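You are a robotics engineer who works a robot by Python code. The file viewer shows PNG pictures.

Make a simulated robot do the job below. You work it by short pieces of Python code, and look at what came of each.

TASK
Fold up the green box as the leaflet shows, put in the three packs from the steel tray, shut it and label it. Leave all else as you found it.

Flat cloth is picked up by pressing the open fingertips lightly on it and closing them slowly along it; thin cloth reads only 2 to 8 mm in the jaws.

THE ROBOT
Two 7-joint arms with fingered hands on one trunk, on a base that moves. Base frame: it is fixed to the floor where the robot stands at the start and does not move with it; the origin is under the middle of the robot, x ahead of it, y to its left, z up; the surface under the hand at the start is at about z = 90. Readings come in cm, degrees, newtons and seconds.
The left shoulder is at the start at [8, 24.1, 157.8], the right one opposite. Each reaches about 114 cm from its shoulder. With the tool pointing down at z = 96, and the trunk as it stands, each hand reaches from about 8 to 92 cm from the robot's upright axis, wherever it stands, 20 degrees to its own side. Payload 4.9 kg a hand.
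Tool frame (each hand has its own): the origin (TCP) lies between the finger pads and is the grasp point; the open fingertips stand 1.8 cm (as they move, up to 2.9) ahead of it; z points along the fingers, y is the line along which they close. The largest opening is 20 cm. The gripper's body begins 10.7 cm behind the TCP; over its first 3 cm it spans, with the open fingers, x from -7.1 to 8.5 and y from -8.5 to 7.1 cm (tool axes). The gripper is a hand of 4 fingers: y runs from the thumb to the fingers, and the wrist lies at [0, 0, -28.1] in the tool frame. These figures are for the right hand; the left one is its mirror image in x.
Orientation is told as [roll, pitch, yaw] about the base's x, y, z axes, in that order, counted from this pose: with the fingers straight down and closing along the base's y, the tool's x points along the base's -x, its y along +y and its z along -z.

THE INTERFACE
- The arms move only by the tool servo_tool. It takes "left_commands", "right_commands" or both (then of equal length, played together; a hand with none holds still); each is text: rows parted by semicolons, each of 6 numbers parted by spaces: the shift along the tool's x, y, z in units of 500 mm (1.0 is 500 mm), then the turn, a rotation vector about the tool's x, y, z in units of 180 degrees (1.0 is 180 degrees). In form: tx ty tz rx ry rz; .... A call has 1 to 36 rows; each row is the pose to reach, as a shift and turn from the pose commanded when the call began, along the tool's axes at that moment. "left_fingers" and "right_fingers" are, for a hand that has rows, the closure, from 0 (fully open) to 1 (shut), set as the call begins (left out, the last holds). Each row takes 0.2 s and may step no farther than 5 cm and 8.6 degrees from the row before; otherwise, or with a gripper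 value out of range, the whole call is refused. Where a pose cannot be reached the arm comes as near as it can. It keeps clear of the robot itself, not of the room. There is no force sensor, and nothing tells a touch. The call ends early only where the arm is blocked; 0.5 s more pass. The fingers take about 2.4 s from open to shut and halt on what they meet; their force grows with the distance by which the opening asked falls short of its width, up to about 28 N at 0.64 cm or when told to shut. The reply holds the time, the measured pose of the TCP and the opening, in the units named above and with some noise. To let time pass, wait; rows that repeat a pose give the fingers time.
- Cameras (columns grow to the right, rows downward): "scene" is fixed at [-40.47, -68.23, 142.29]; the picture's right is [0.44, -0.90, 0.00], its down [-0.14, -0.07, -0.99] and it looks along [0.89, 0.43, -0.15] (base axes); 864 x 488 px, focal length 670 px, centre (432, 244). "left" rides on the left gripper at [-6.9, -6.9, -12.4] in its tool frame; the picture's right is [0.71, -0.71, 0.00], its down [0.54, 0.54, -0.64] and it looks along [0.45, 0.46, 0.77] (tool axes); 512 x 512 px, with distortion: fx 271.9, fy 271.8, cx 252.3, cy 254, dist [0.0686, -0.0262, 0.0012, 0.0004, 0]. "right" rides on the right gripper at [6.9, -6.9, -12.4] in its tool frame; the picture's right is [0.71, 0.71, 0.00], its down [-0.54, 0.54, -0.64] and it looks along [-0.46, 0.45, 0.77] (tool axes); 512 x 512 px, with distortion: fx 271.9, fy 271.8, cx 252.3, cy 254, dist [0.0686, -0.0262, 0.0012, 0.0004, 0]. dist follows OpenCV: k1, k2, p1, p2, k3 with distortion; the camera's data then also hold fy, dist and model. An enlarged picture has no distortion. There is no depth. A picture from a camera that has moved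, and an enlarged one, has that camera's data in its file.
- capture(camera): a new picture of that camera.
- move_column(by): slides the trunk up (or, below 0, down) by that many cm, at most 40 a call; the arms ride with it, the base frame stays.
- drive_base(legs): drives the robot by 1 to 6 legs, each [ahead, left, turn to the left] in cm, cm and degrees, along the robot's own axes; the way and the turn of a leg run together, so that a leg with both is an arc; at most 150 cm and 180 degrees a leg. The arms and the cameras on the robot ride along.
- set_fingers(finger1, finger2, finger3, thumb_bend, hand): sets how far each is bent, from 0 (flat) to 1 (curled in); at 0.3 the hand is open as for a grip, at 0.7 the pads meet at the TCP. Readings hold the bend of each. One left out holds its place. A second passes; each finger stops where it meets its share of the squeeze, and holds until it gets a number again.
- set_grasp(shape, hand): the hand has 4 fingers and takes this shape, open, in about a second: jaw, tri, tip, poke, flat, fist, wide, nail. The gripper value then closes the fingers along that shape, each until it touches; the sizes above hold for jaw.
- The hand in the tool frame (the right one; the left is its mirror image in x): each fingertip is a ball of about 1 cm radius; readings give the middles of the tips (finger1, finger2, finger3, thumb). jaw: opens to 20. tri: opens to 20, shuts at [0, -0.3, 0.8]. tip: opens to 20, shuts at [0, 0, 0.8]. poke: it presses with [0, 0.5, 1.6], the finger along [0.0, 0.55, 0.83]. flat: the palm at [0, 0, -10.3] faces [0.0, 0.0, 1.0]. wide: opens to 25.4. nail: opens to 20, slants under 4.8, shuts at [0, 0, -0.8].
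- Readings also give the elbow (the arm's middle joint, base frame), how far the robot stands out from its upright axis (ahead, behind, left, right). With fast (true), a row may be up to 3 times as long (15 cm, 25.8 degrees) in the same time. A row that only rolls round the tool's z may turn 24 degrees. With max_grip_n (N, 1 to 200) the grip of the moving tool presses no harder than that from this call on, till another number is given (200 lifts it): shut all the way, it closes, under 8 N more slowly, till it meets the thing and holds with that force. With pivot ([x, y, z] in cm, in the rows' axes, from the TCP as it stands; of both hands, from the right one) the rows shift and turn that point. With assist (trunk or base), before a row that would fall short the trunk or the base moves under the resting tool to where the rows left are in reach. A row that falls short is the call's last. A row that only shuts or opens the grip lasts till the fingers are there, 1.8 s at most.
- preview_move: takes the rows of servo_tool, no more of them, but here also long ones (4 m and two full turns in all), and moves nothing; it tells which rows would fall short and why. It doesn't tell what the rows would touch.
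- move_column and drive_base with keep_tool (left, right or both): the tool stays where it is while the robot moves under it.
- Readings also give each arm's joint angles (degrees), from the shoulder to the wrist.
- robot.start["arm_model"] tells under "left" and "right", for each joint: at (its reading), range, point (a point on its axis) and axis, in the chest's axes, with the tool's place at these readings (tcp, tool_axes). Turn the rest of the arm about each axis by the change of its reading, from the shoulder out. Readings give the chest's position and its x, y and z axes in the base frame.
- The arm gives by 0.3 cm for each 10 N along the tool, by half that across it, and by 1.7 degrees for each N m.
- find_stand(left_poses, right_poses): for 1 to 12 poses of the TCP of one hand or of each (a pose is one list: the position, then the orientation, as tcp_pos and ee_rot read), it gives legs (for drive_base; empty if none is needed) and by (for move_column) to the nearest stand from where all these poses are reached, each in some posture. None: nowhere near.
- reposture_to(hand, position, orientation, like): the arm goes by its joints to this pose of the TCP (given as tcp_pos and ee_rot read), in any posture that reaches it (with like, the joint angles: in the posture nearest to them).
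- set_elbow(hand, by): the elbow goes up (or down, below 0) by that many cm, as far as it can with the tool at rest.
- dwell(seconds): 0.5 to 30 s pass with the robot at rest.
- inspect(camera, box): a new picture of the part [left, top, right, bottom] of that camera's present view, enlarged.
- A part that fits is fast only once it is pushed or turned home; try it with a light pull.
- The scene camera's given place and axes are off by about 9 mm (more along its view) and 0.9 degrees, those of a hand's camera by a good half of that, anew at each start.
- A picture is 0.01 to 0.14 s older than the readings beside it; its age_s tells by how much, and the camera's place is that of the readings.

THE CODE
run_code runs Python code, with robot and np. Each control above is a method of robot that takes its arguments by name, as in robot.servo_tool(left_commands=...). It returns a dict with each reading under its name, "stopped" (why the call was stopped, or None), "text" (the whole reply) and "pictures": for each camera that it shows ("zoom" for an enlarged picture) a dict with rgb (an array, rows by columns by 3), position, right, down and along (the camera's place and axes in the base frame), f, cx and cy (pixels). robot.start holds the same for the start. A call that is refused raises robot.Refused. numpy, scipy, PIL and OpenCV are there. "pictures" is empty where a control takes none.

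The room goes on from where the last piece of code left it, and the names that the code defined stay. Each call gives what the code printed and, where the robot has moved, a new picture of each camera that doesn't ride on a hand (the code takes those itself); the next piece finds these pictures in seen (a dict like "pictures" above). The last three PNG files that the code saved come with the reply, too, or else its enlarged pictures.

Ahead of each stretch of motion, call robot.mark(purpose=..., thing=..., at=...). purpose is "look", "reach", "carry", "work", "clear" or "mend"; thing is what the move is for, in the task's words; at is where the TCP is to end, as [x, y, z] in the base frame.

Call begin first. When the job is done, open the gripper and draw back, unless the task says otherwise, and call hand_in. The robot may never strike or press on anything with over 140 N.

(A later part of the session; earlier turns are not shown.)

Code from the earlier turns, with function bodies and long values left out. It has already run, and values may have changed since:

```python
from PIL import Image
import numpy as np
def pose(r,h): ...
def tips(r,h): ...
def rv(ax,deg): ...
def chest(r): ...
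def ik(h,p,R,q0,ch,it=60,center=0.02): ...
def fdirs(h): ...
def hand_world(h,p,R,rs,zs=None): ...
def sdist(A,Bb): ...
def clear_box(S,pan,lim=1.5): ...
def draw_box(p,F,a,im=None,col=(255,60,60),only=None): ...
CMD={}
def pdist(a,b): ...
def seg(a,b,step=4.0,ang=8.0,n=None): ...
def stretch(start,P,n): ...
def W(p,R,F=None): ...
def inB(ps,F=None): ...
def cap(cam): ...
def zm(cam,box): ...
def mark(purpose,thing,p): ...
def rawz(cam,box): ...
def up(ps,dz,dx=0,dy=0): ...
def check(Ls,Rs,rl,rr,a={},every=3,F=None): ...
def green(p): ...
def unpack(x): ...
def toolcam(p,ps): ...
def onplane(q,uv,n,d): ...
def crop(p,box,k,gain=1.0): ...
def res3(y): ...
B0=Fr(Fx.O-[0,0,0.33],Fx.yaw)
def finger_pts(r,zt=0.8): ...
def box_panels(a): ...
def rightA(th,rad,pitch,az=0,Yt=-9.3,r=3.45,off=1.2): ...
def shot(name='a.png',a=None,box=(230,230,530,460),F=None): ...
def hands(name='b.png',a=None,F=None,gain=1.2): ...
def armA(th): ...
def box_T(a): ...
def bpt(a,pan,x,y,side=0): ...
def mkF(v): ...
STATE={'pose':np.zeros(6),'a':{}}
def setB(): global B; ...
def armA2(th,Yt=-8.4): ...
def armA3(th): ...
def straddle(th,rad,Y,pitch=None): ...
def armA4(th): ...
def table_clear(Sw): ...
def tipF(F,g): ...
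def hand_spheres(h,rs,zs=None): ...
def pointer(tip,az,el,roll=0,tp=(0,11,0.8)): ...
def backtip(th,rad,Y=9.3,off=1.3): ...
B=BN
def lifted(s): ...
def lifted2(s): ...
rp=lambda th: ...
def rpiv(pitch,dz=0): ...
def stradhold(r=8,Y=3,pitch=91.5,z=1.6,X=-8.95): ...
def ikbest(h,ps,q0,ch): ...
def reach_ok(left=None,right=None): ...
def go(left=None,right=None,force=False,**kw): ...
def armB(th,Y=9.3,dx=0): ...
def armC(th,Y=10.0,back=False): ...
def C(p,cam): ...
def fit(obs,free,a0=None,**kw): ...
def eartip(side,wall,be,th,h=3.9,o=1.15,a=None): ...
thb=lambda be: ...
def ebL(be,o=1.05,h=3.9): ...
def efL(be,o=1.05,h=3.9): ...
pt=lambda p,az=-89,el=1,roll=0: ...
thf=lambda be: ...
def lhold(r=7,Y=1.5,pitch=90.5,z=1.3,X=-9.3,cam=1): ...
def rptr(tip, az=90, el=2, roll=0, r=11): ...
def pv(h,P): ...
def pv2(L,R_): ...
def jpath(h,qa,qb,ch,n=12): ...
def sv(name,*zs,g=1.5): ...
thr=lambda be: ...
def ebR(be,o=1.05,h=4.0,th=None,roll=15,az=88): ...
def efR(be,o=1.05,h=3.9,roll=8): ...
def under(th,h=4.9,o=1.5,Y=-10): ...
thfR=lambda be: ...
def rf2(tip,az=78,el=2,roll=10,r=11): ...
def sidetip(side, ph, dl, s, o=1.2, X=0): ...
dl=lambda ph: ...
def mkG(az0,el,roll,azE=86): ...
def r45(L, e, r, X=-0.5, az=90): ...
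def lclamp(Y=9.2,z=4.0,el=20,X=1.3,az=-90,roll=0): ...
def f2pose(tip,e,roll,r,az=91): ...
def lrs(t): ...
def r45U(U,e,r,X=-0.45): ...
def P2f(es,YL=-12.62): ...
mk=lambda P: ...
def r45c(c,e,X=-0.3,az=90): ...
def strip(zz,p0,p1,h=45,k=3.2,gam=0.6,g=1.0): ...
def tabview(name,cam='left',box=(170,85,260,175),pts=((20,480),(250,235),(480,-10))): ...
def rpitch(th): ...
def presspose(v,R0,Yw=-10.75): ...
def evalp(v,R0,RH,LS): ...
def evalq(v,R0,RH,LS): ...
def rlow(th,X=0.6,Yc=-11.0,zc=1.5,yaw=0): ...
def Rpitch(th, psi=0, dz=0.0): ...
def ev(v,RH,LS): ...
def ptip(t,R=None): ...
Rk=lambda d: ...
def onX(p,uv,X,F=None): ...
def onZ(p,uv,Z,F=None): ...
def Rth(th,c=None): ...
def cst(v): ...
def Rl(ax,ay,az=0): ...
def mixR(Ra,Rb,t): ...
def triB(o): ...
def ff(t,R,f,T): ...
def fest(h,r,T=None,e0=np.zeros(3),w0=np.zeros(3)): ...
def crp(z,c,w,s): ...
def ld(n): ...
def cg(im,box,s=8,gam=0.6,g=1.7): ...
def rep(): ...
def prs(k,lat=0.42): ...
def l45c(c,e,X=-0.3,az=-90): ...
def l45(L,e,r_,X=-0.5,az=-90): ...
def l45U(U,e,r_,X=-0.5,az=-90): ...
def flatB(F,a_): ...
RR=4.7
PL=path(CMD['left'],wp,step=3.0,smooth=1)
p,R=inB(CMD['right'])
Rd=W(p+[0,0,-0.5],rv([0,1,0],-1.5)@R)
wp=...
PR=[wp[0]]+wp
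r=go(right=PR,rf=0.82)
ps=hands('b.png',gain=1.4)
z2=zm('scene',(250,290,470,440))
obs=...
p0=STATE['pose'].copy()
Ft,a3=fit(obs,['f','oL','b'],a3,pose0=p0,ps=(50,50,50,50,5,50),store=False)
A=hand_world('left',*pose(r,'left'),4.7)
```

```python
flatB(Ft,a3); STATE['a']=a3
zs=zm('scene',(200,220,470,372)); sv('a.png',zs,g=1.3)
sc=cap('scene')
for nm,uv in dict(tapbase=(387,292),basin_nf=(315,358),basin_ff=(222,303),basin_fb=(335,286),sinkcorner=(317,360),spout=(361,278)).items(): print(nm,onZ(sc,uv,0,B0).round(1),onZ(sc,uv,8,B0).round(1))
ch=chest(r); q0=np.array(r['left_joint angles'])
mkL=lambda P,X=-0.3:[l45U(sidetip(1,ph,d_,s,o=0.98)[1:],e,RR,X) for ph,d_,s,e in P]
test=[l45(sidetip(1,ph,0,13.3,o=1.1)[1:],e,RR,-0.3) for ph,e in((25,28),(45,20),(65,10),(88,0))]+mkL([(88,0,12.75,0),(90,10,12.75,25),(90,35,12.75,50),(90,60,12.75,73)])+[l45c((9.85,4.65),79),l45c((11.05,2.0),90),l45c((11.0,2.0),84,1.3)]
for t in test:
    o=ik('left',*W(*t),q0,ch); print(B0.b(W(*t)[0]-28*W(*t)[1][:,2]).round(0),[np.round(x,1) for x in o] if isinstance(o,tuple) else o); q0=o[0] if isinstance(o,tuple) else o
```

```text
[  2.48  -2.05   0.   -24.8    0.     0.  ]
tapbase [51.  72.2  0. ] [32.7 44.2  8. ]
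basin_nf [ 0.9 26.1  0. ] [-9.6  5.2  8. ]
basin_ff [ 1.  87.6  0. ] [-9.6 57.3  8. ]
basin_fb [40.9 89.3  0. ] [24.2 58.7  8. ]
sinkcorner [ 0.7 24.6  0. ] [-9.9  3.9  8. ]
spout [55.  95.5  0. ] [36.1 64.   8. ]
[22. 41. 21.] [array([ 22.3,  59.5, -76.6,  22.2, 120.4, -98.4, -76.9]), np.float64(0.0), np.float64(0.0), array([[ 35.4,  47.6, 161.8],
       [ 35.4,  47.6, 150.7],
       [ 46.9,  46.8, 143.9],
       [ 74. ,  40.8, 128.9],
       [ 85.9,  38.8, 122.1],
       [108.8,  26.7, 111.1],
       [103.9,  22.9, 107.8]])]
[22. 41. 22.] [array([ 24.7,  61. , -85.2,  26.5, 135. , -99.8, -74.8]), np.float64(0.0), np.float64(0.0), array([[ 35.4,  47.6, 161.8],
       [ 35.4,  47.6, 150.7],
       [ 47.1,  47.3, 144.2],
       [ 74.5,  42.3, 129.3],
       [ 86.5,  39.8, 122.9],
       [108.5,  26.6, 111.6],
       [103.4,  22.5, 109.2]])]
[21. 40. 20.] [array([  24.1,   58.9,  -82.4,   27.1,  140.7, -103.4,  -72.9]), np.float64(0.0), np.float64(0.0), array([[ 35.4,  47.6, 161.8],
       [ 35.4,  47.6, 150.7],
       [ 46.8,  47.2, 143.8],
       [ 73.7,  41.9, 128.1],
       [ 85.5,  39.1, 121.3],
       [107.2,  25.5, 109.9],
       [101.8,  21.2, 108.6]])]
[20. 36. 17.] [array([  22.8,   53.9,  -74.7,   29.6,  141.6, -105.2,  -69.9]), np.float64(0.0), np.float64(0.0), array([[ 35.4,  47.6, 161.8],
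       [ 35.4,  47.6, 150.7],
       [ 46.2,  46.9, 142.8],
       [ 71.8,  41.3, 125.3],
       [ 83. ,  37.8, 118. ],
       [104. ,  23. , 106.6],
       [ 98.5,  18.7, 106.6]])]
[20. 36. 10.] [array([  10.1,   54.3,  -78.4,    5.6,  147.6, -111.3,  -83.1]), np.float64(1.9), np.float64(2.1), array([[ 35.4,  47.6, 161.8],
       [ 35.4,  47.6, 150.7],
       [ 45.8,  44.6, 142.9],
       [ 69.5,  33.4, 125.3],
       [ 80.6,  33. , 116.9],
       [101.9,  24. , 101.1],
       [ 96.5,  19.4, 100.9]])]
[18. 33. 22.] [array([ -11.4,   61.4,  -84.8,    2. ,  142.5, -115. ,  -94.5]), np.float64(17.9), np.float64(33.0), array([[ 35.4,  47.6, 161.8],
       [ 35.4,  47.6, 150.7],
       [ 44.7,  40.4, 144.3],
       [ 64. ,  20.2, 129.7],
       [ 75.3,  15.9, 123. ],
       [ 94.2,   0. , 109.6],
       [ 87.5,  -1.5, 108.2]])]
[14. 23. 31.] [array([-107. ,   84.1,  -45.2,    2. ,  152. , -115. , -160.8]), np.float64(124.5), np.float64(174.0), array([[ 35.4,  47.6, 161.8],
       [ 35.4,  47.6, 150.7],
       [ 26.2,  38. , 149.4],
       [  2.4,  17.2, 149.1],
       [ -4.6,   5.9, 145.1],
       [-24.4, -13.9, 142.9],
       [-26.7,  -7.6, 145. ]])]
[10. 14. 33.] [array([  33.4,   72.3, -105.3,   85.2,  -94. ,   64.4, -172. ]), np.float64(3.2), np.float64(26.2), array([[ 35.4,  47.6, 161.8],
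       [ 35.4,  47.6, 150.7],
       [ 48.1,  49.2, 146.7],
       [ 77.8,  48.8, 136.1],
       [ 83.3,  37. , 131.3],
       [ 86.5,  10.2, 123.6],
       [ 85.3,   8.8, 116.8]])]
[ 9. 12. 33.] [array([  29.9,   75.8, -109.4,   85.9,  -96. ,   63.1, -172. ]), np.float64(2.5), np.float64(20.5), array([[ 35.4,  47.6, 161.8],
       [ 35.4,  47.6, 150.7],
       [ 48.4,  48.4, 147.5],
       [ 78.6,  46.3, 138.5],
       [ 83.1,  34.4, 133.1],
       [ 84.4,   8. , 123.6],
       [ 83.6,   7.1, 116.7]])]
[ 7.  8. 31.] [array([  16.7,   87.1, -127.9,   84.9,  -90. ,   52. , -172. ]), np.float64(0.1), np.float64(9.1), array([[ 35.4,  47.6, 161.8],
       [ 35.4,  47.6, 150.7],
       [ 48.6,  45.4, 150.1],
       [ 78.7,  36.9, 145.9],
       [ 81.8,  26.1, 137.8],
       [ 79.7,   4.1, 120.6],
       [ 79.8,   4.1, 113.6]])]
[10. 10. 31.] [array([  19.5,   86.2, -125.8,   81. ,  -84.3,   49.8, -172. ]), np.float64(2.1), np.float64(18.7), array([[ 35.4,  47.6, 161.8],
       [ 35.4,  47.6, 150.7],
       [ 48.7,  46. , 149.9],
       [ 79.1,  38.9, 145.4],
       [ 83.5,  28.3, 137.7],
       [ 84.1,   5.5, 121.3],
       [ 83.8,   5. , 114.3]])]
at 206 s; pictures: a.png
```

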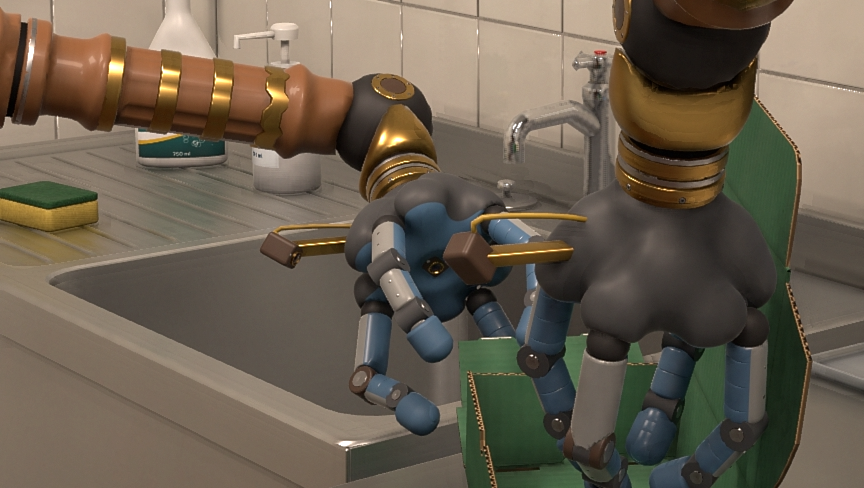

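```python
piv=B.w(np.array([0,-11.4,0])); pl,Rl_=CMD['left']; ct=tips(r,'left')[2]; tloc=Rl_.T@(ct-pl)
dY=18.5; PL=[]
for u in np.linspace(0,1,8)[1:]:
    u=u*u*(3-2*u); Q=rv([0,0,1],dY*u); c=piv+Q@(ct-piv); R=rv([0,0,1],7*u)@Rl_; PL.append((c-R@tloc,R))
Bold=B; v=STATE['pose'].copy(); pv0=B0.b(piv); c=pv0+11.4*np.array([-np.sin(np.radians(v[3]+dY)),np.cos(np.radians(v[3]+dY)),0]); Bn=mkF([c[0],c[1],0,v[3]+dY,0,0]); print(c,v[3]+dY)
tg=W(*r45((-3.6,9.6),72,2.6,-0.6),Bn); PR=stretch(CMD['right'],[(CMD['right'][0]+[0,0,0.6],CMD['right'][1]),tg],7)
print(inB(CMD['right'])[0],inB(tg)[0],[np.round(pdist(x,y),1) for x,y in zip([CMD['left']]+PL,PL)]); print(pv2(PL,PR))
mark('mend','green box: turn it back square',PL[-1][0])
r=go(left=PL,right=PR)
ps=hands('b.png',gain=1.4); z2=zm('scene',(250,290,470,440)); sv('a.png',z2,g=1.3)
```

```text
[-1.05 -1.07  0.  ] -6.297512025119463
[  0.3  -10.31  10.57] [-3.52 -2.77 10.93] [array([0.6, 0.4]), array([1.5, 1. ]), array([2. , 1.4]), array([2.2, 1.5]), array([2. , 1.4]), array([1.5, 1. ]), array([0.6, 0.4])]
every row is in reach
left B [-16.01  16.16   7.35] err [-0.11 -0.04  0.29] [-0.16 -0.34  0.01] w 7.55 q [78.3, 40.7, -98.3, 90.8, 102.9, -76.9, -44.1] bend [0.55, 0.55, 0.55, 0.55]
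right B [-3.4  -2.74 10.88] err [ 0.12  0.03 -0.05] [ 0.39  0.01 -0.42] w 3.63 q [39.5, 87.1, -120.3, 112.2, 76.8, -45.1, 37.9] bend [0.63, 0.63, 0.63, 0.63]
t 208.1 stopped None
at 208 s; pictures: scene, b.png, a.png
```

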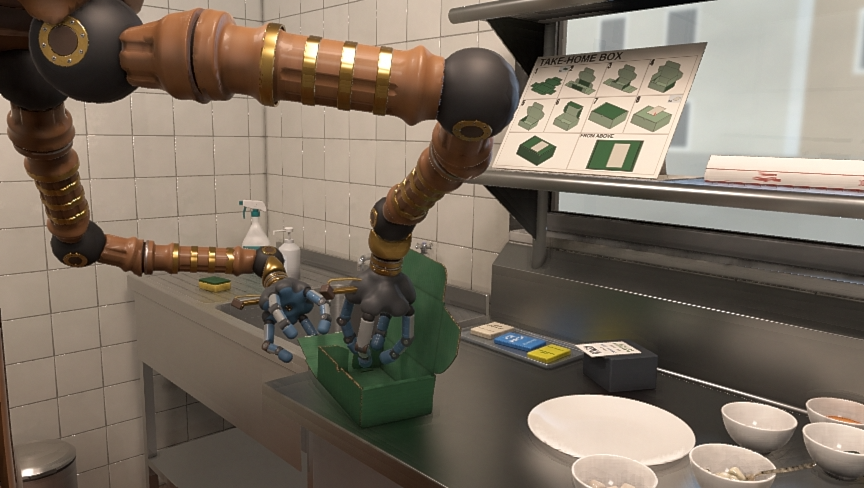

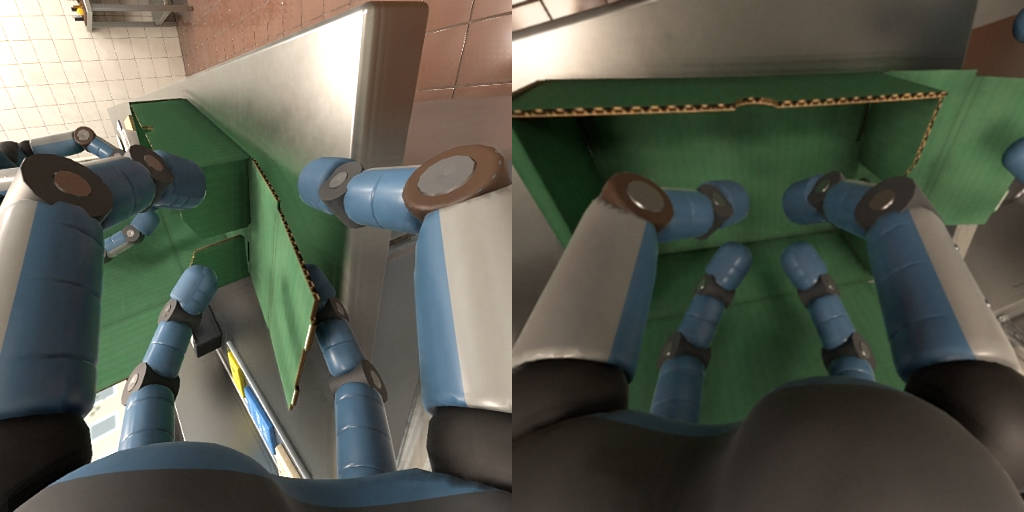

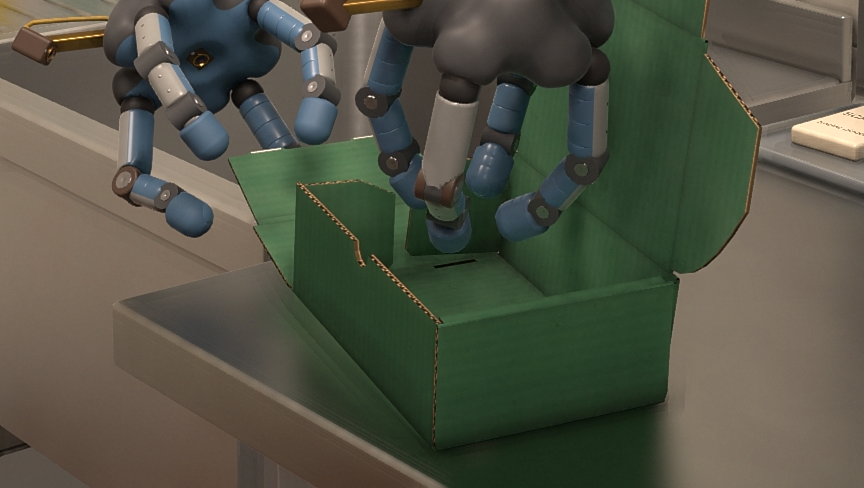

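```python
obs=[(z2,(435,449),'oR',-7.2,-11.3,-1),(z2,(437,327),'oR',-7.2,-18.4,-1),(z2,(298,184),'efL',-14.2,11,0),(z2,(229,158),'iL',-6.5,26.2,0),(z2,(666,401),'oR',7.2,-11.3,-1),(z2,(679,281),'oR',7.2,-18.4,-1),(z2,(290,287),'oL',-7.2,11.3,0),
(ps[0],(252,158),'oL',-7.2,11.3,0),(ps[0],(291,408),'iL',6.5,26.2,0),(ps[0],(317,297),'iL',-6.5,26.2,0),(ps[0],(185,98),'oR',-7.2,-11.3,-1),(ps[0],(129,103),'oR',-7.2,-18.4,-1),
(ps[1],(944-512,94),'efL',-14.2,11,0),(z2,(760,125),'dR',25.2,-16.4,0)]
p0=np.array([-1,-1,1.1,-6.3,0,5.2])
Ft,a3=fit(obs,['f','oL','b'],a3,pose0=p0,ps=(50,50,50,50,5,50),store=False)
flatB(Ft,a3); STATE['a']=a3
print([ (k,B.b(Ft.w(bpt(a3,*p))).round(2)) for k,p in dict(fr=('oR',-7.2,-11.3,-1),br=('oR',7.2,-11.3,-1),fl=('oL',-7.2,11.3,-1),endf=('iL',-6.5,26.2,-1),endb=('iL',6.5,26.2,-1),dL=('dL',25.2,16.4,0),dL0=('dL',14.8,10.2,0)).items()])
Image.fromarray(draw_box(z2,Ft,a3)).save('c.png'); hands('b.png',a3,Ft)
print(B.b(tips(r,'left')),inB(CMD['left']),B.b(tips(r,'right')))
print({k:v.round(1).tolist() for k,v in box_panels(dict(a3,oL=90,sL=0,iL=0)).items() if k in('dL','iL','ebL','efL','sL')})
```

```text
pose [-1.46 -2.77  0.86 -7.16  0.26  3.95] {'f': (np.float64(90.3), np.float64(0.9)), 'oL': (np.float64(12.6), np.float64(0.7)), 'b': (np.float64(84.2), np.float64(0.6))} res mm [0.6 1.4 1.  2.4 1.7 3.3 1.1 1.  2.6 2.7 1.9 0.8 0.6 2.1]
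[-1.46 -2.78  0.   -7.16  0.    0.  ]
[('fr', array([ -7.27, -11.4 ,   0.43])), ('br', array([  7.27, -11.4 ,   0.36])), ('fl', array([-7.27, 11.42,  1.73])), ('endf', array([-6.54, 25.85,  6.01])), ('endb', array([ 6.59, 25.85,  5.95])), ('dL', array([ 9.14, 15.27, 20.22])), ('dL0', array([8.04, 9.74, 9.37]))]
[[-9.85 19.21 10.02]
 [-3.24 19.29  9.91]
 [-3.2  22.39  4.02]
 [-9.86 22.21  4.06]] (array([-6.43, 21.47,  7.06]), array([[ 0.7 ,  0.71,  0.02],
       [ 0.35, -0.32, -0.88],
       [-0.62,  0.62, -0.47]])) [[-2.18  1.67 10.67]
 [ 1.58  1.63 10.71]
 [ 1.65 -1.92  9.52]
 [-2.34 -2.02  9.57]]
{'efL': [[-7.2, 11.0, 0.5], [-0.5, 11.3, 0.4], [-0.4, 11.3, 5.5], [-3.1, 11.2, 6.9], [-7.2, 11.0, 7.2]], 'ebL': [[7.3, 11.0, 0.5], [0.5, 11.2, 1.2], [1.0, 11.2, 6.2], [3.8, 11.2, 7.3], [7.9, 11.0, 7.2]], 'dL': [[8.0, 10.2, 7.6], [8.0, 12.3, 8.4], [8.3, 14.5, 10.4], [8.6, 16.6, 13.4], [9.1, 16.6, 18.3], [9.3, 10.2, 20.5]], 'sL': [[-6.9, 11.3, 7.5], [6.9, 11.3, 7.5], [6.9, 11.3, 8.2], [-6.9, 11.3, 8.2]], 'iL': [[-6.9, 11.3, 8.2], [6.9, 11.3, 8.2], [6.6, 11.3, 15.4], [-6.6, 11.3, 15.4]]}
at 208 s; pictures: c.png, b.png
```

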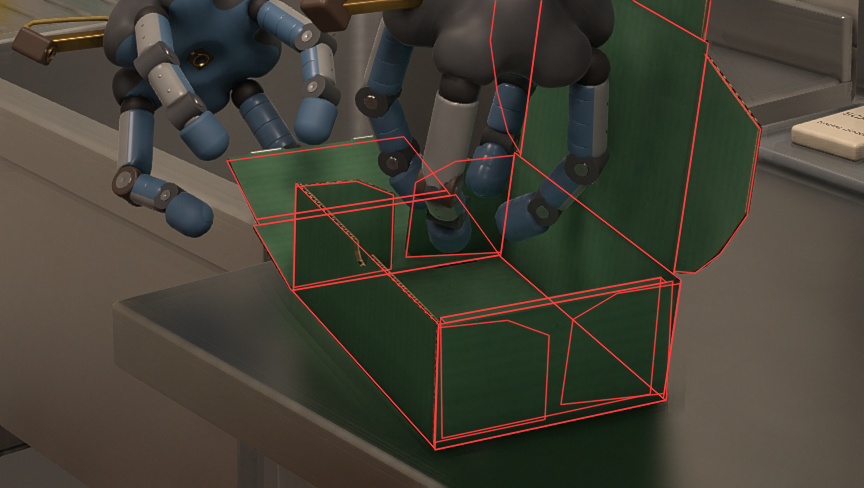

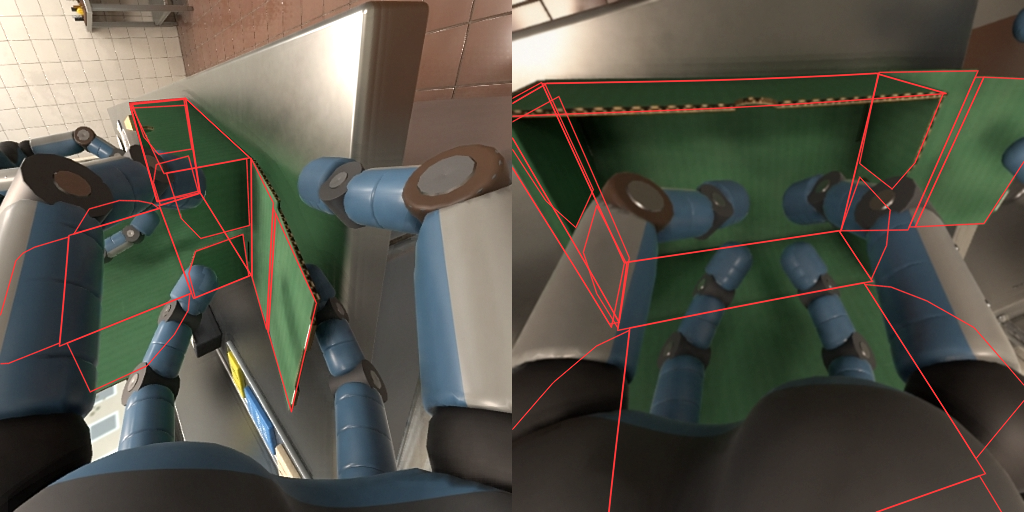

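```python
for k in('P1','P2','P3'):
    if k in globals():
        try: print(k,np.round(np.array(globals()[k],float),1).tolist())
        except Exception as e: print(k,'..')
HOLD=r45((-3.0,0.9),72,2.8,-0.2); HOLDa=r45((-3.0,1.65),72,2.8,-0.2)
PRh=[W(*r45((y,z),72,2.8,-0.25)) for y,z in((-2.4,6.8),(-2.9,4.0),(-3.0,2.4),(-3.0,1.5))]+[W(*HOLD)]
Ls=[l45((22.3,3.9),28,RR,X) for X in(-6.5,-6.5,-6.5,-6.2,-4.6,-2.4)]
lift=[(27,11.6,28,-0.8),(36,11.6,26,-0.3),(46,11.7,21,-0.3),(56,11.7,16,-0.3),(66,11.8,10,-0.3),(76,11.8,5,-0.3),(85,11.6,1,-0.3),(88,9.8,0,-0.3),(88,7.8,1,-0.3)]
Ls+=[l45(sidetip(1,ph,0,s,o=1.0)[1:],e,RR,X) for ph,s,e,X in lift]
PL=[W(*l) for l in Ls]
for i,(ph,s,e,X) in enumerate(lift):
    A=hand_world('left',*Ls[6+i],RR); print(ph,clear_box(A,box_panels(dict(a3,oL=ph))),round(A[:,2].min(),1))
print(clear_box(hand_world('right',*HOLDa,2.8),box_panels(a3)))
print(pv2(PL,PRh))
```

```text
P1 [[39.0, 2.0, 14.0, 25.0], [47.0, 2.0, 13.8, 25.0], [56.0, 3.0, 13.6, 25.0], [65.0, 4.0, 13.4, 25.0], [74.0, 5.0, 13.2, 25.0]]
P2 [[90.0, 10.0, 12.8, 30.0], [90.0, 17.0, 12.8, 37.0], [90.0, 23.5, 12.8, 44.5], [90.0, 30.0, 12.8, 52.5], [90.0, 37.0, 12.7, 60.5], [90.0, 45.0, 12.6, 68.0], [90.0, 53.0, 12.5, 72.0], [90.0, 60.0, 12.4, 73.0]]
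27 {'iL': -0.4} 4.6
36 {'iL': -0.4} 6.3
46 {'iL': -0.3} 7.7
56 {'iL': -0.3} 8.6
66 {'iL': -0.3} 9.2
76 {'iL': -0.3} 9.5
85 {'iL': -0.3} 9.4
88 {'oL': 1.4, 'sL': 0.8, 'iL': -0.3} 7.5
88 {'efL': 0.5, 'ebL': 0.4, 'oL': -0.1, 'sL': -0.3, 'iL': -0.6} 5.6
{'base': 0.2, 'front': 0.6, 'sR': 1.3, 'iR': 1.3}
every row is in reach
at 208 s; pictures: scene
```

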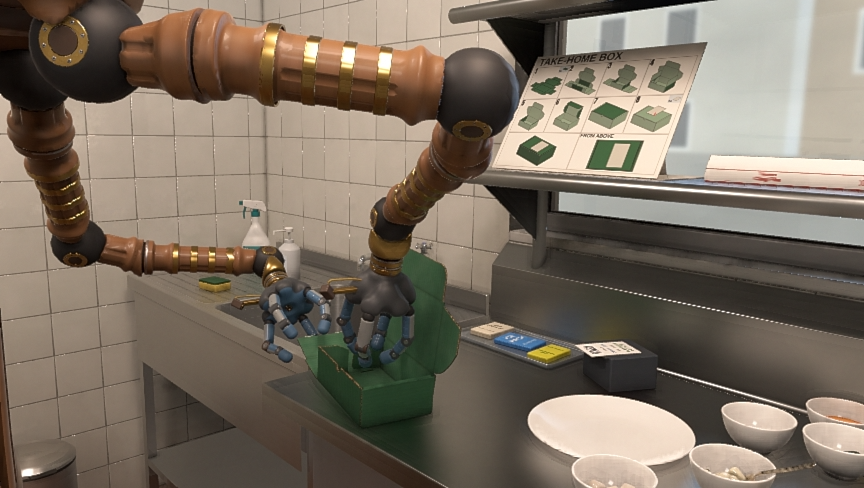

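```python
mark('work','green box: fold the left side wall up',PL[12][0])
r=go(left=PL[:13],right=PRh); print(B.b(tips(r,'left')),B.b(tips(r,'right')))
ps=hands('b.png',gain=1.4); z2=zm('scene',(250,270,490,440)); sv('a.png',z2,g=1.3)
```

```text
left B [-0.31 14.11 15.34] err [-0.01  0.06  0.25] [-0.22 -0.19 -0.12] w 7.39 q [60.3, 33.9, -82.0, 75.7, 124.0, -82.7, -52.7] bend [0.55, 0.55, 0.55, 0.55]
right B [-0.01 -1.44  3.15] err [ 0.19 -0.07  0.87] [-0.05  0.43 -0.  ] w 3.54 q [38.3, 81.0, -125.0, 105.2, 73.2, -41.8, 35.7] bend [0.63, 0.63, 0.63, 0.63]
t 211.9 stopped None
[[-3.65 13.38 18.72]
 [ 2.96 13.27 18.63]
 [ 3.04 13.36 11.98]
 [-3.61 13.35 12.05]] [[-1.93  0.62  2.94]
 [ 1.84  0.54  2.94]
 [ 1.81 -3.09  1.74]
 [-2.   -2.97  1.79]]
at 212 s; pictures: scene, b.png, a.png
```

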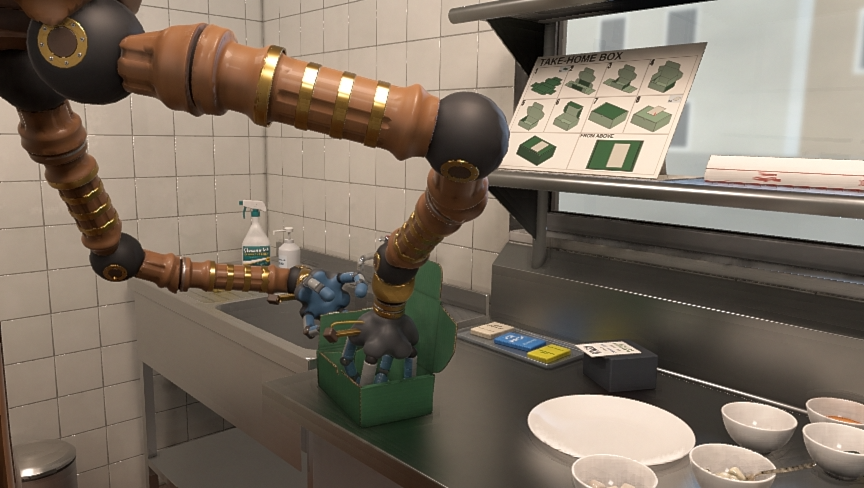

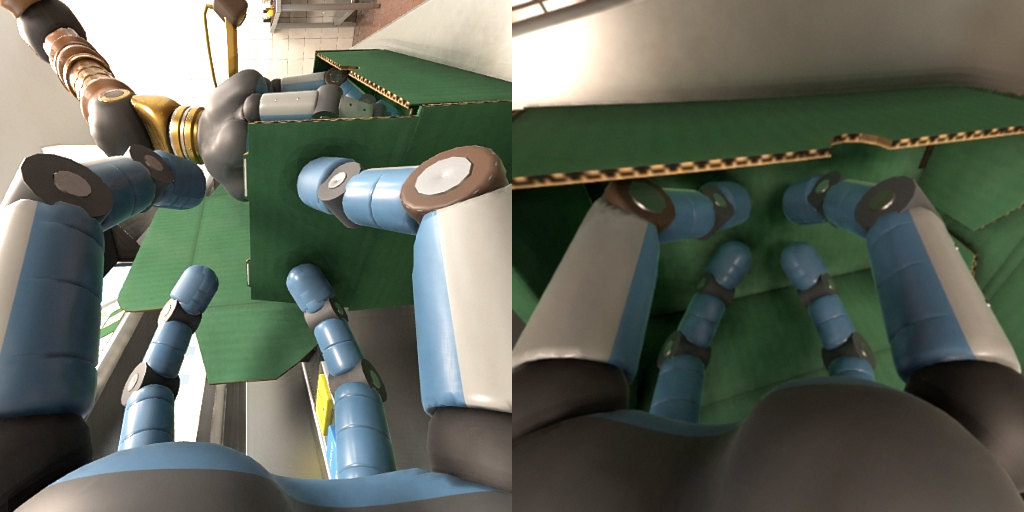

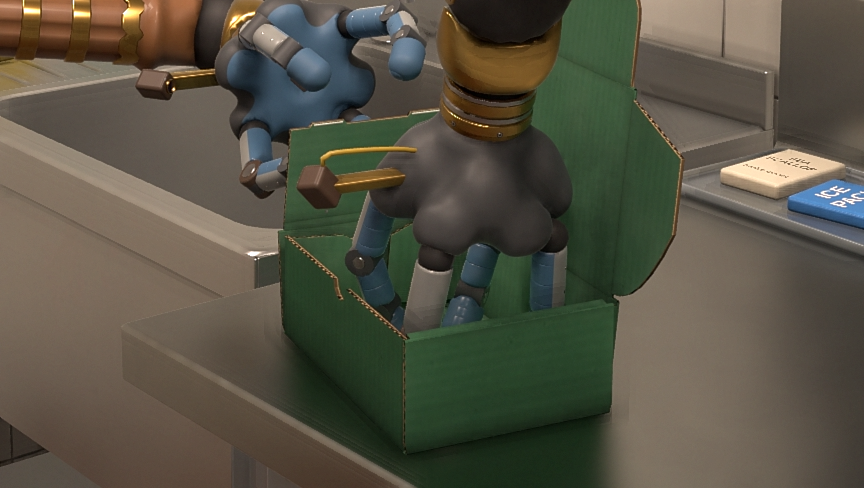

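```python
obs=[(z2,(404,453),'oR',-7.2,-11.3,-1),(z2,(406,341),'oR',-7.2,-18.4,-1),(z2,(287,236),'efL',-14.2,11,0),(z2,(289,130),'iL',-6.5,26.2,1),(z2,(610,411),'oR',7.2,-11.3,-1),(z2,(615,303),'oR',7.2,-18.4,-1),(z2,(284,333),'oL',-7.2,11.3,0),(z2,(279,231),'oL',-7.2,18.4,0),
(ps[0],(248,123),'iL',-6.5,26.2,-1),(ps[0],(252,299),'iL',6.5,26.2,-1),(ps[0],(419,105),'oL',-7.2,18.4,-1),(ps[0],(377,49),'oR',-7.2,-11.3,-1),(ps[0],(315,53),'oR',-7.2,-18.4,-1),(ps[0],(211,384),'dL',25.2,16.4,0),
(z2,(683,158),'dR',25.2,-16.4,0)]
F,a3=fit(obs,['oL','iL','b'],dict(a3,oL=82,sL=3),ps=(50,50,0.5,50,1,1)); setB()
Image.fromarray(draw_box(z2,F,a3)).save('c.png'); hands('b.png',a3,F)
print(B.b(tips(r,'left')),B.b(tips(r,'right')))
P2L=[(89,2,14.6,2),(89,4,13.3,8),(90,7,12.8,16),(90,11,12.8,24),(90,16,12.8,32),(90,21.5,12.8,40),(90,27,12.8,48),(90,33,12.8,56),(90,39.5,12.7,63.5),(90,46,12.6,69),(90,53,12.5,72),(90,60,12.4,73)]
Ls=[l45(sidetip(1,87,0,9.9,o=1.0)[1:],0,RR,-0.3)]+mkL(P2L)
RHh=inB(pose(r,'right'))
for l,pp in zip(Ls,[(87,0,0,0)]+P2L):
    A=hand_world('left',*l,RR); pan=box_panels(dict(a3,oL=pp[0],sL=pp[1],iL=pp[1]))
    print(pp,A[[28,43],1:3].round(1).tolist(),clear_box(A,pan),round(sdist(A,hand_world('right',*RHh,2.6)),1),clear_box(hand_world('right',*RHh,2.6),{k:pan[k] for k in['iL']}))
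print(pv('left',[W(*l) for l in Ls]))
```

```text
pose [-1.32 -2.83  0.1  -7.61  0.57 -0.42] {'oL': (np.float64(86.2), np.float64(1.7)), 'iL': (np.float64(6.5), np.float64(3.5)), 'b': (np.float64(84.3), np.float64(0.5))} res mm [2.7 1.5 2.5 2.2 2.4 0.5 1.9 2.  1.4 0.7 1.1 6.4 1.9 1.3 0.3]
[[-3.9  13.38 18.72]
 [ 2.71 13.32 18.63]
 [ 2.8  13.41 11.98]
 [-3.86 13.35 12.05]] [[-2.08  0.64  2.94]
 [ 1.69  0.59  2.94]
 [ 1.69 -3.04  1.74]
 [-2.12 -2.95  1.79]]
(87, 0, 0, 0) [[12.8, 16.8], [12.8, 10.1]] {'sL': 0.9, 'iL': -0.3} 8.7 {}
(89, 2, 14.6, 2) [[12.0, 14.9], [12.3, 8.3]] {'efL': 0.4, 'ebL': 0.3, 'oL': -0.1, 'sL': -0.4, 'iL': -0.4} 8.1 {}
(89, 4, 13.3, 8) [[11.7, 13.7], [12.6, 7.1]] {'efL': 0.2, 'ebL': 0.2, 'oL': -0.0, 'sL': 0.0, 'iL': -0.3} 8.6 {}
(90, 7, 12.8, 16) [[11.0, 13.2], [12.8, 6.8]] {'efL': 0.4, 'ebL': 0.4, 'oL': 0.3, 'sL': 0.5, 'iL': -0.3} 7.9 {}
(90, 11, 12.8, 24) [[10.3, 13.1], [13.0, 7.0]] {'efL': 0.5, 'ebL': 0.5, 'oL': 0.4, 'sL': 0.5, 'iL': -0.3} 7.1 {}
(90, 16, 12.8, 32) [[9.4, 12.8], [12.9, 7.2]] {'efL': 0.5, 'ebL': 0.5, 'oL': 0.4, 'sL': 0.4, 'iL': -0.2} 6.2 {}
(90, 21.5, 12.8, 40) [[8.5, 12.4], [12.8, 7.3]] {'efL': 0.3, 'ebL': 0.3, 'oL': 0.2, 'sL': 0.2, 'iL': -0.2} 5.3 {}
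(90, 27, 12.8, 48) [[7.7, 11.8], [12.6, 7.4]] {'efL': 0.2, 'ebL': 0.2, 'oL': 0.1, 'sL': 0.1, 'iL': -0.2} 4.3 {}
(90, 33, 12.8, 56) [[7.0, 11.0], [12.5, 7.3]] {'efL': 0.0, 'ebL': 0.0, 'oL': -0.1, 'sL': -0.1, 'iL': -0.2} 3.3 {}
(90, 39.5, 12.7, 63.5) [[6.5, 10.0], [12.4, 7.0]] {'efL': -0.1, 'ebL': -0.1, 'oL': -0.2, 'sL': -0.0, 'iL': -0.2} 2.6 {'iL': 0.6}
(90, 46, 12.6, 69) [[6.2, 8.9], [12.4, 6.5]] {'efL': -0.1, 'ebL': -0.1, 'oL': -0.2, 'sL': 0.2, 'iL': -0.2} 2.1 {'iL': 0.5}
(90, 53, 12.5, 72) [[6.2, 7.7], [12.5, 5.7]] {'efL': 0.0, 'ebL': 0.0, 'oL': -0.1, 'sL': 0.8, 'iL': -0.3} 1.9 {'iL': 1.1}
(90, 60, 12.4, 73) [[6.4, 6.6], [12.8, 4.7]] {'lid': 1.5, 'efL': 0.3, 'ebL': 0.3, 'oL': 0.2, 'iL': -0.3} 1.8 {}
every row is in reach
at 212 s; pictures: scene, c.png, b.png
```

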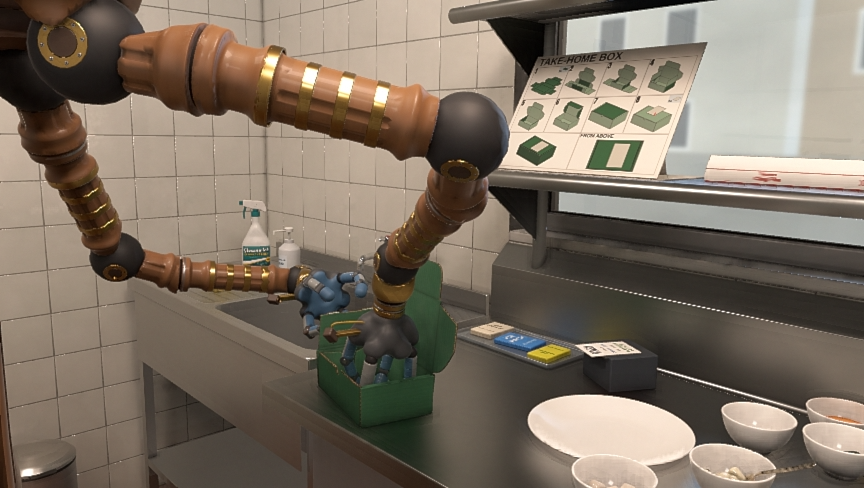

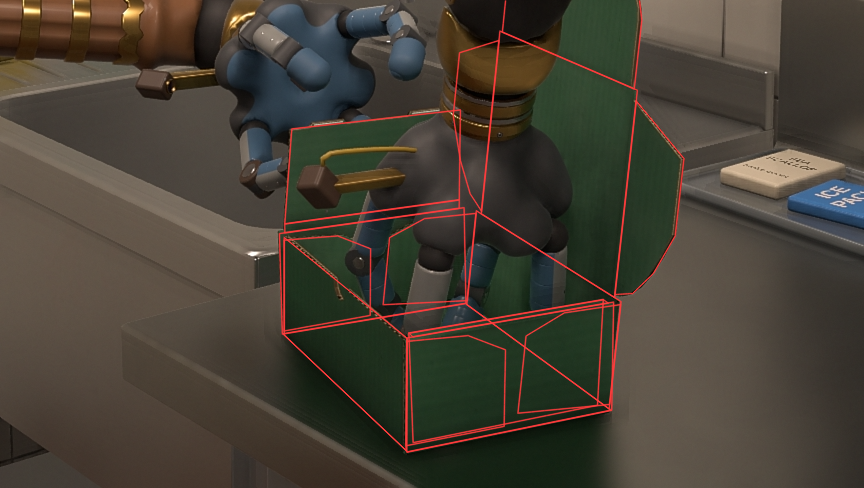

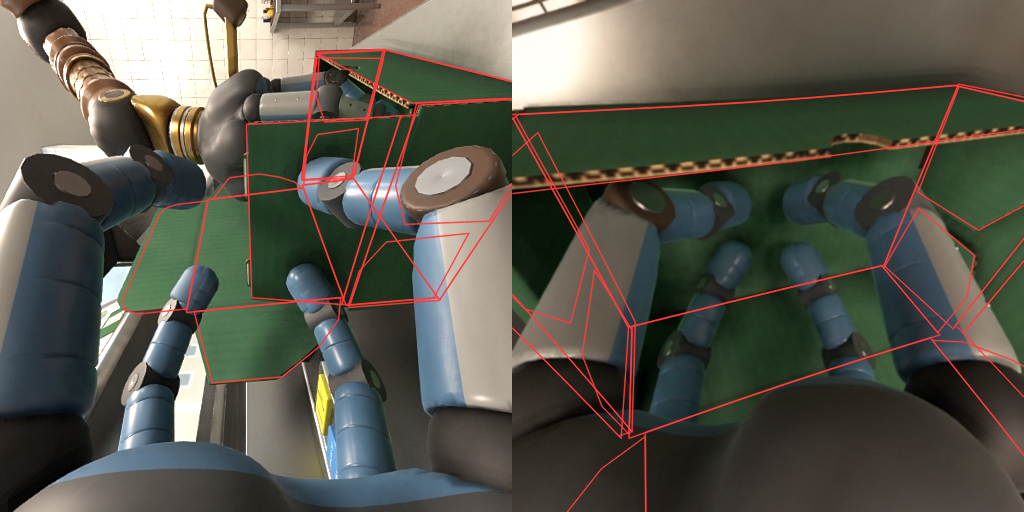

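```python
Ls=[l45(sidetip(1,87,0,9.9,o=1.05)[1:],0,RR,-0.3),l45((12.55,8.2),1,RR,-0.3)]+mkL(P2L[1:])
PL=[W(*l) for l in Ls]
pc,Rc=inB(CMD['right']); c=np.array([-0.2,-3.0,0.9]); HP=[]
for d in(1,2.5,4,5): Q=rv([1,0,0],d); HP.append(W(c+Q@(pc-c),Q@Rc))
print([np.round(pdist(x,y),1).tolist() for x,y in zip([CMD['left']]+PL,PL)])
mark('work','green box: roll the left inner wall over the ears',PL[-1][0])
r=go(left=PL,right=HP); print(B.b(tips(r,'left')),B.b(tips(r,'right')),fest('left',r))
ps=hands('b.png',gain=1.4); z2=zm('scene',(250,270,490,440)); sv('a.png',z2,g=1.3)
```

```text
[[1.7, 1.1], [1.9, 1.0], [1.1, 7.0], [0.4, 8.0], [0.4, 8.0], [0.5, 8.0], [0.6, 8.0], [0.6, 8.0], [0.7, 8.0], [0.7, 7.5], [0.8, 5.5], [1.0, 3.0], [1.1, 1.0]]
left B [-0.29  9.83  6.71] err [ 0.01 -0.01  0.31] [-0.19 -0.23  0.15] w 7.37 q [42.4, 61.1, -101.9, 101.8, 69.0, -71.2, 8.7] bend [0.55, 0.55, 0.56, 0.55]
right B [-0.23 -1.61  3.26] err [ 0.1  -0.15  0.84] [-0.03  0.15 -0.38] w 3.56 q [41.9, 79.8, -125.1, 105.7, 73.8, -37.6, 32.1] bend [0.63, 0.63, 0.63, 0.63]
t 214.9 stopped None
[[-3.61  6.37  7.04]
 [ 3.    6.46  6.94]
 [ 3.01 12.63  5.01]
 [-3.6  12.7   4.95]] [[-2.15  0.45  3.22]
 [ 1.62  0.38  3.24]
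 [ 1.75 -3.15  1.73]
 [-2.21 -3.02  1.76]] (array([ -0.8,   3.6, -11.5]), array([ 0.11,  0.13, -0.09]))
at 215 s; pictures: scene, b.png, a.png
```

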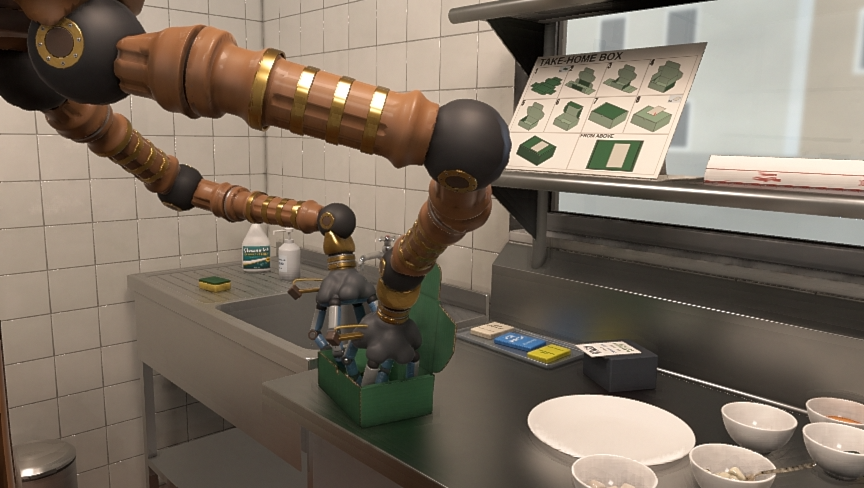

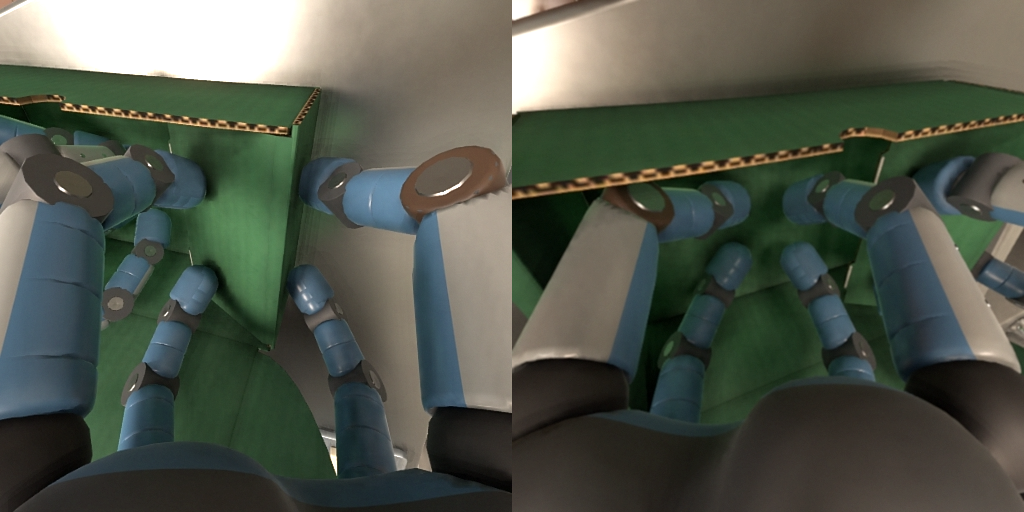

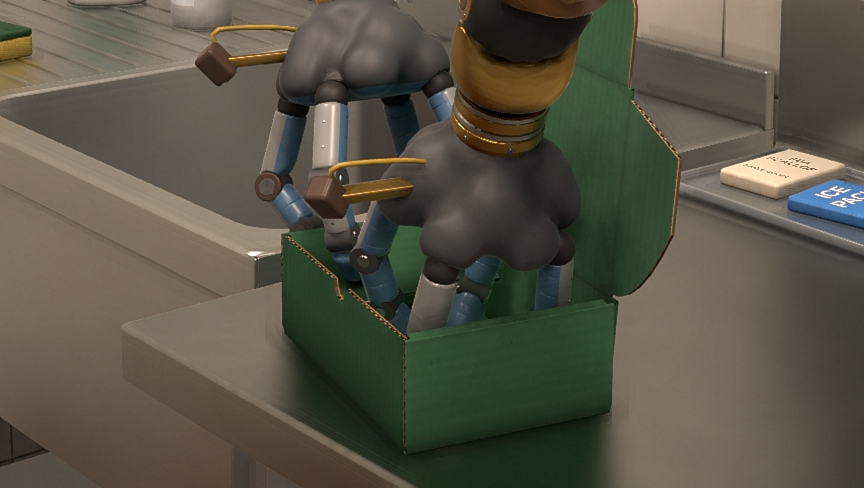

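```python
C_=[(9.55,5.1,76,-0.2),(9.75,4.4,79,0.0),(10.0,3.75,82,0.2),(10.25,3.2,85,0.45),(10.5,2.75,87,0.7),(10.7,2.4,88,0.9),(10.9,2.2,88,1.1),(10.98,2.1,87,1.2),(10.98,2.1,87,1.2),(10.98,2.1,87,1.2)]
PL=[W(*l45c((y,z),e,X)) for y,z,e,X in C_]
check(PL,[pose(r,'right')],lambda i:max(1.55,4.3-0.42*i),2.6,a=dict(a3,oL=90,sL=85,iL=95),every=2)
mark('work','green box: press the left inner wall out against the ears',PL[-1][0])
r=go(left=PL,lf=0.97,max_grip_n=28); print(B.b(tips(r,'left')),B.b(tips(r,'right')),fest('left',r))
ps=hands('b.png',gain=1.4); z2=zm('scene',(250,270,490,440)); sv('a.png',z2,g=1.3)
sv('c.png',zm('left',(200,70,330,200)),zm('right',(340,120,512,292)),g=1.9)
```

```text
0 hh 2.2 tabL 3.2 tabR 0.6 L {'lid': 1.5, 'efL': -0.0, 'ebL': 0.0, 'oL': -0.1, 'iL': 0.6} R {'base': 0.3, 'front': 0.7, 'efR': 1.3, 'ebR': 1.2, 'oR': 1.3, 'sR': 0.7, 'iR': 0.7}
2 hh 1.9 tabL 2.3 tabR 0.6 L {'front': 1.5, 'lid': 1.3, 'efL': -0.1, 'ebL': -0.1, 'oL': -0.1, 'iL': 0.5} R {'base': 0.3, 'front': 0.7, 'efR': 1.3, 'ebR': 1.2, 'oR': 1.3, 'sR': 0.7, 'iR': 0.7}
4 hh 2.4 tabL 1.5 tabR 0.6 L {'base': 1.4, 'back': 1.1, 'lid': 1.1, 'efL': -0.3, 'ebL': -0.1, 'oL': -0.2, 'iL': 0.4} R {'base': 0.3, 'front': 0.7, 'efR': 1.3, 'ebR': 1.2, 'oR': 1.3, 'sR': 0.7, 'iR': 0.7}
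6 hh 3.2 tabL 1.0 tabR 0.6 L {'base': 0.8, 'back': 1.1, 'lid': 1.1, 'efL': -0.4, 'ebL': -0.3, 'oL': -0.4, 'iL': -0.3} R {'base': 0.3, 'front': 0.7, 'efR': 1.3, 'ebR': 1.2, 'oR': 1.3, 'sR': 0.7, 'iR': 0.7}
8 hh 3.5 tabL 0.9 tabR 0.6 L {'base': 0.7, 'back': 1.1, 'lid': 1.2, 'efL': -0.4, 'ebL': -0.4, 'oL': -0.5, 'iL': -0.6} R {'base': 0.3, 'front': 0.7, 'efR': 1.3, 'ebR': 1.2, 'oR': 1.3, 'sR': 0.7, 'iR': 0.7}
9 hh 3.5 tabL 0.9 tabR 0.6 L {'base': 0.7, 'back': 1.1, 'lid': 1.2, 'efL': -0.4, 'ebL': -0.4, 'oL': -0.5, 'iL': -0.6} R {'base': 0.3, 'front': 0.7, 'efR': 1.3, 'ebR': 1.2, 'oR': 1.3, 'sR': 0.7, 'iR': 0.7}
left B [ 1.24 10.64  3.16] err [ 0.04 -0.38  0.26] [-0.25 -0.14 -0.04] w 5.01 q [33.1, 63.7, -104.6, 95.7, 63.2, -76.7, 15.2] bend [0.64, 0.64, 0.65, 0.61]
right B [-0.24 -1.62  3.24] err [ 0.09 -0.16  0.82] [ 0.1   0.3  -0.28] w 3.59 q [41.9, 79.7, -125.1, 105.7, 73.8, -37.5, 32.1] bend [0.63, 0.63, 0.63, 0.63]
t 217.4 stopped None
[[-0.54  8.58  2.91]
 [ 3.02  8.63  2.87]
 [ 2.99 12.52  2.63]
 [-0.73 12.52  2.63]] [[-2.16  0.44  3.21]
 [ 1.61  0.38  3.22]
 [ 1.74 -3.14  1.7 ]
 [-2.22 -3.03  1.74]] (array([-2.8, 25.7, -9.3]), array([0.15, 0.08, 0.03]))
at 219 s; pictures: scene, b.png, a.png, c.png
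```

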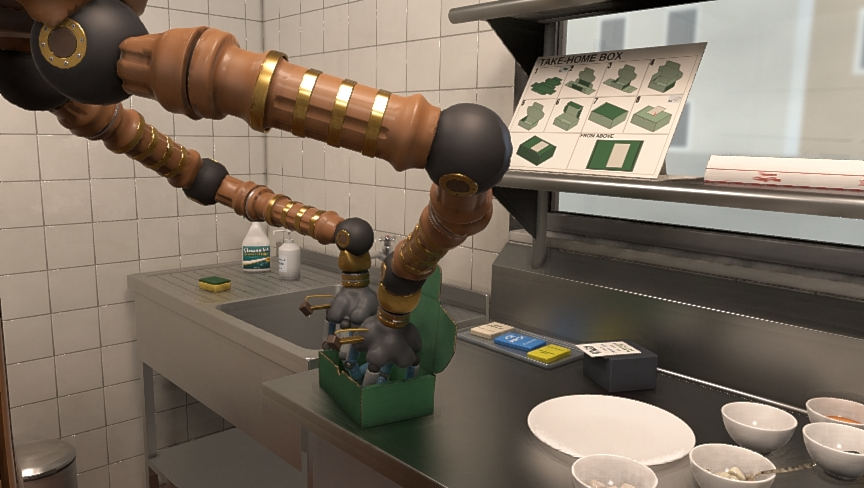

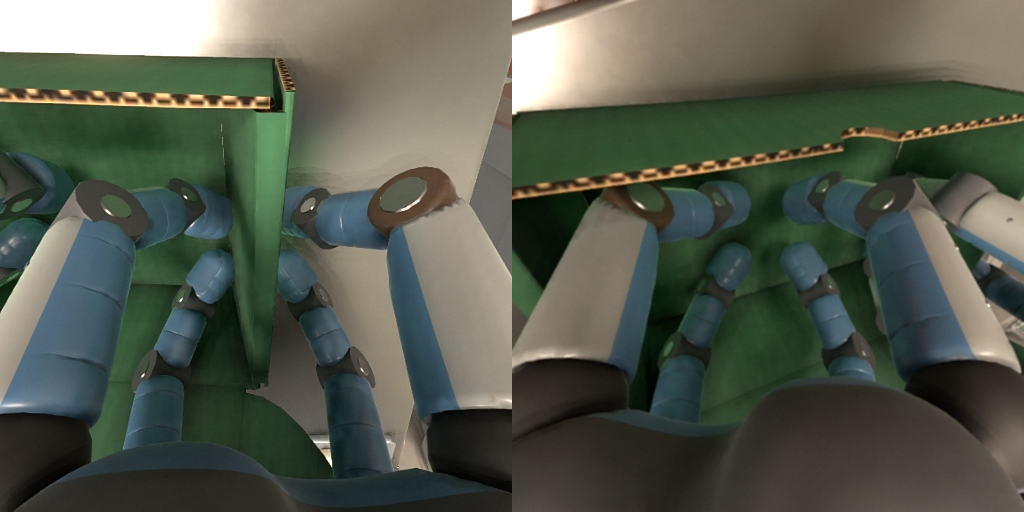

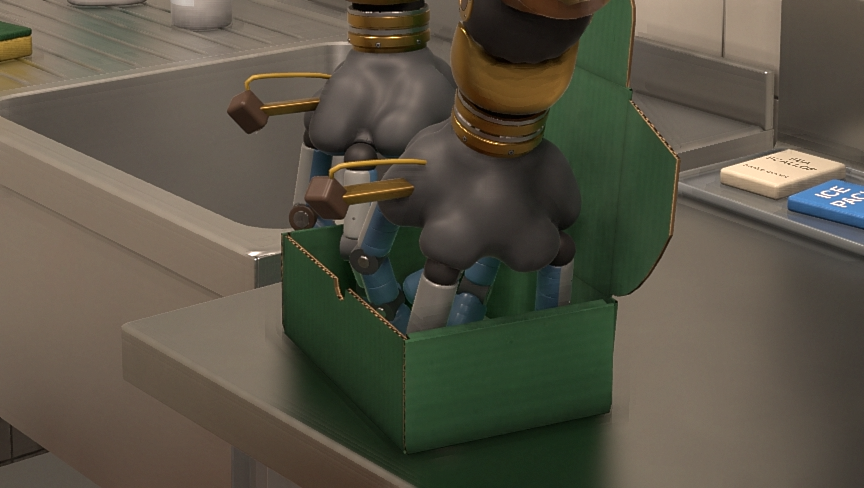

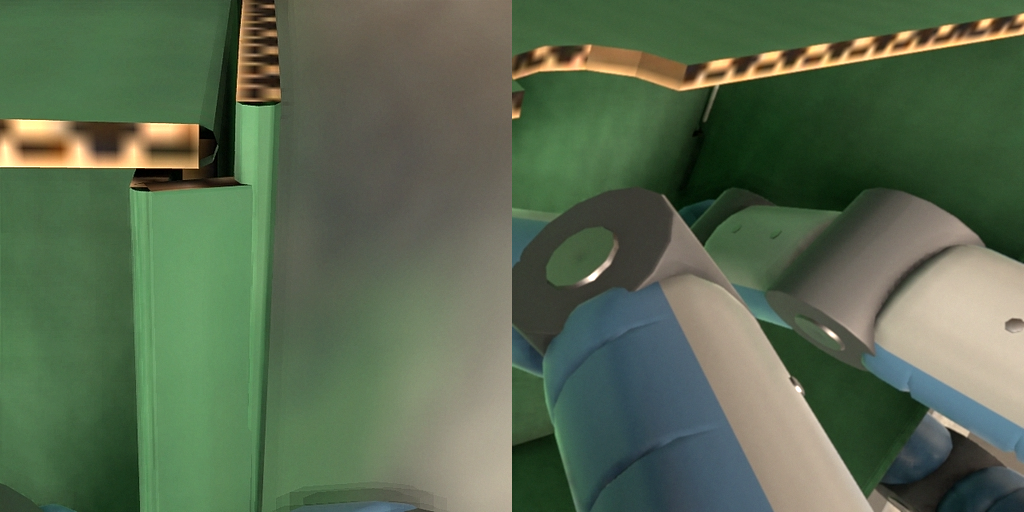

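```python
C_=[(10.95,2.15,84,1.2),(10.92,2.2,81,1.2),(10.9,2.25,78,1.2),(10.9,2.25,77,1.2),(10.9,2.25,77,1.2)]
PL=[W(*l45c((y,z),e,X)) for y,z,e,X in C_]
r=go(left=PL); print(B.b(tips(r,'left')),B.b(tips(r,'right')),fest('left',r))
ps=hands('b.png',gain=1.4); z2=zm('scene',(250,270,490,440)); sv('a.png',z2,g=1.3)
sv('c.png',zm('left',(180,70,310,200)),zm('right',(370,120,480,230)),g=1.9)
```

```text
left B [ 1.2  10.84  3.06] err [-0.   -0.24  0.03] [ 0.3  -0.2   0.34] w 3.77 q [39.5, 60.7, -103.4, 96.6, 66.3, -71.1, 8.4] bend [0.71, 0.71, 0.71, 0.64]
right B [ 0.12 -1.37  3.36] err [0.45 0.09 0.94] [ 0.18 -0.04 -0.16] w 3.4 q [41.9, 79.7, -125.1, 105.7, 73.5, -37.4, 32.1] bend [0.63, 0.63, 0.63, 0.63]
t 220.4 stopped None
[[ 0.21  9.76  3.11]
 [ 2.07  9.62  3.32]
 [ 1.98 12.1   2.79]
 [-0.   11.98  2.76]] [[-1.87  0.81  3.43]
 [ 2.03  0.76  3.4 ]
 [ 1.96 -2.81  1.9 ]
 [-1.8  -2.76  1.86]] (array([ 0.1, 15.5, -2.6]), array([-0.17,  0.12, -0.2 ]))
at 220 s; pictures: scene, b.png, a.png, c.png
```

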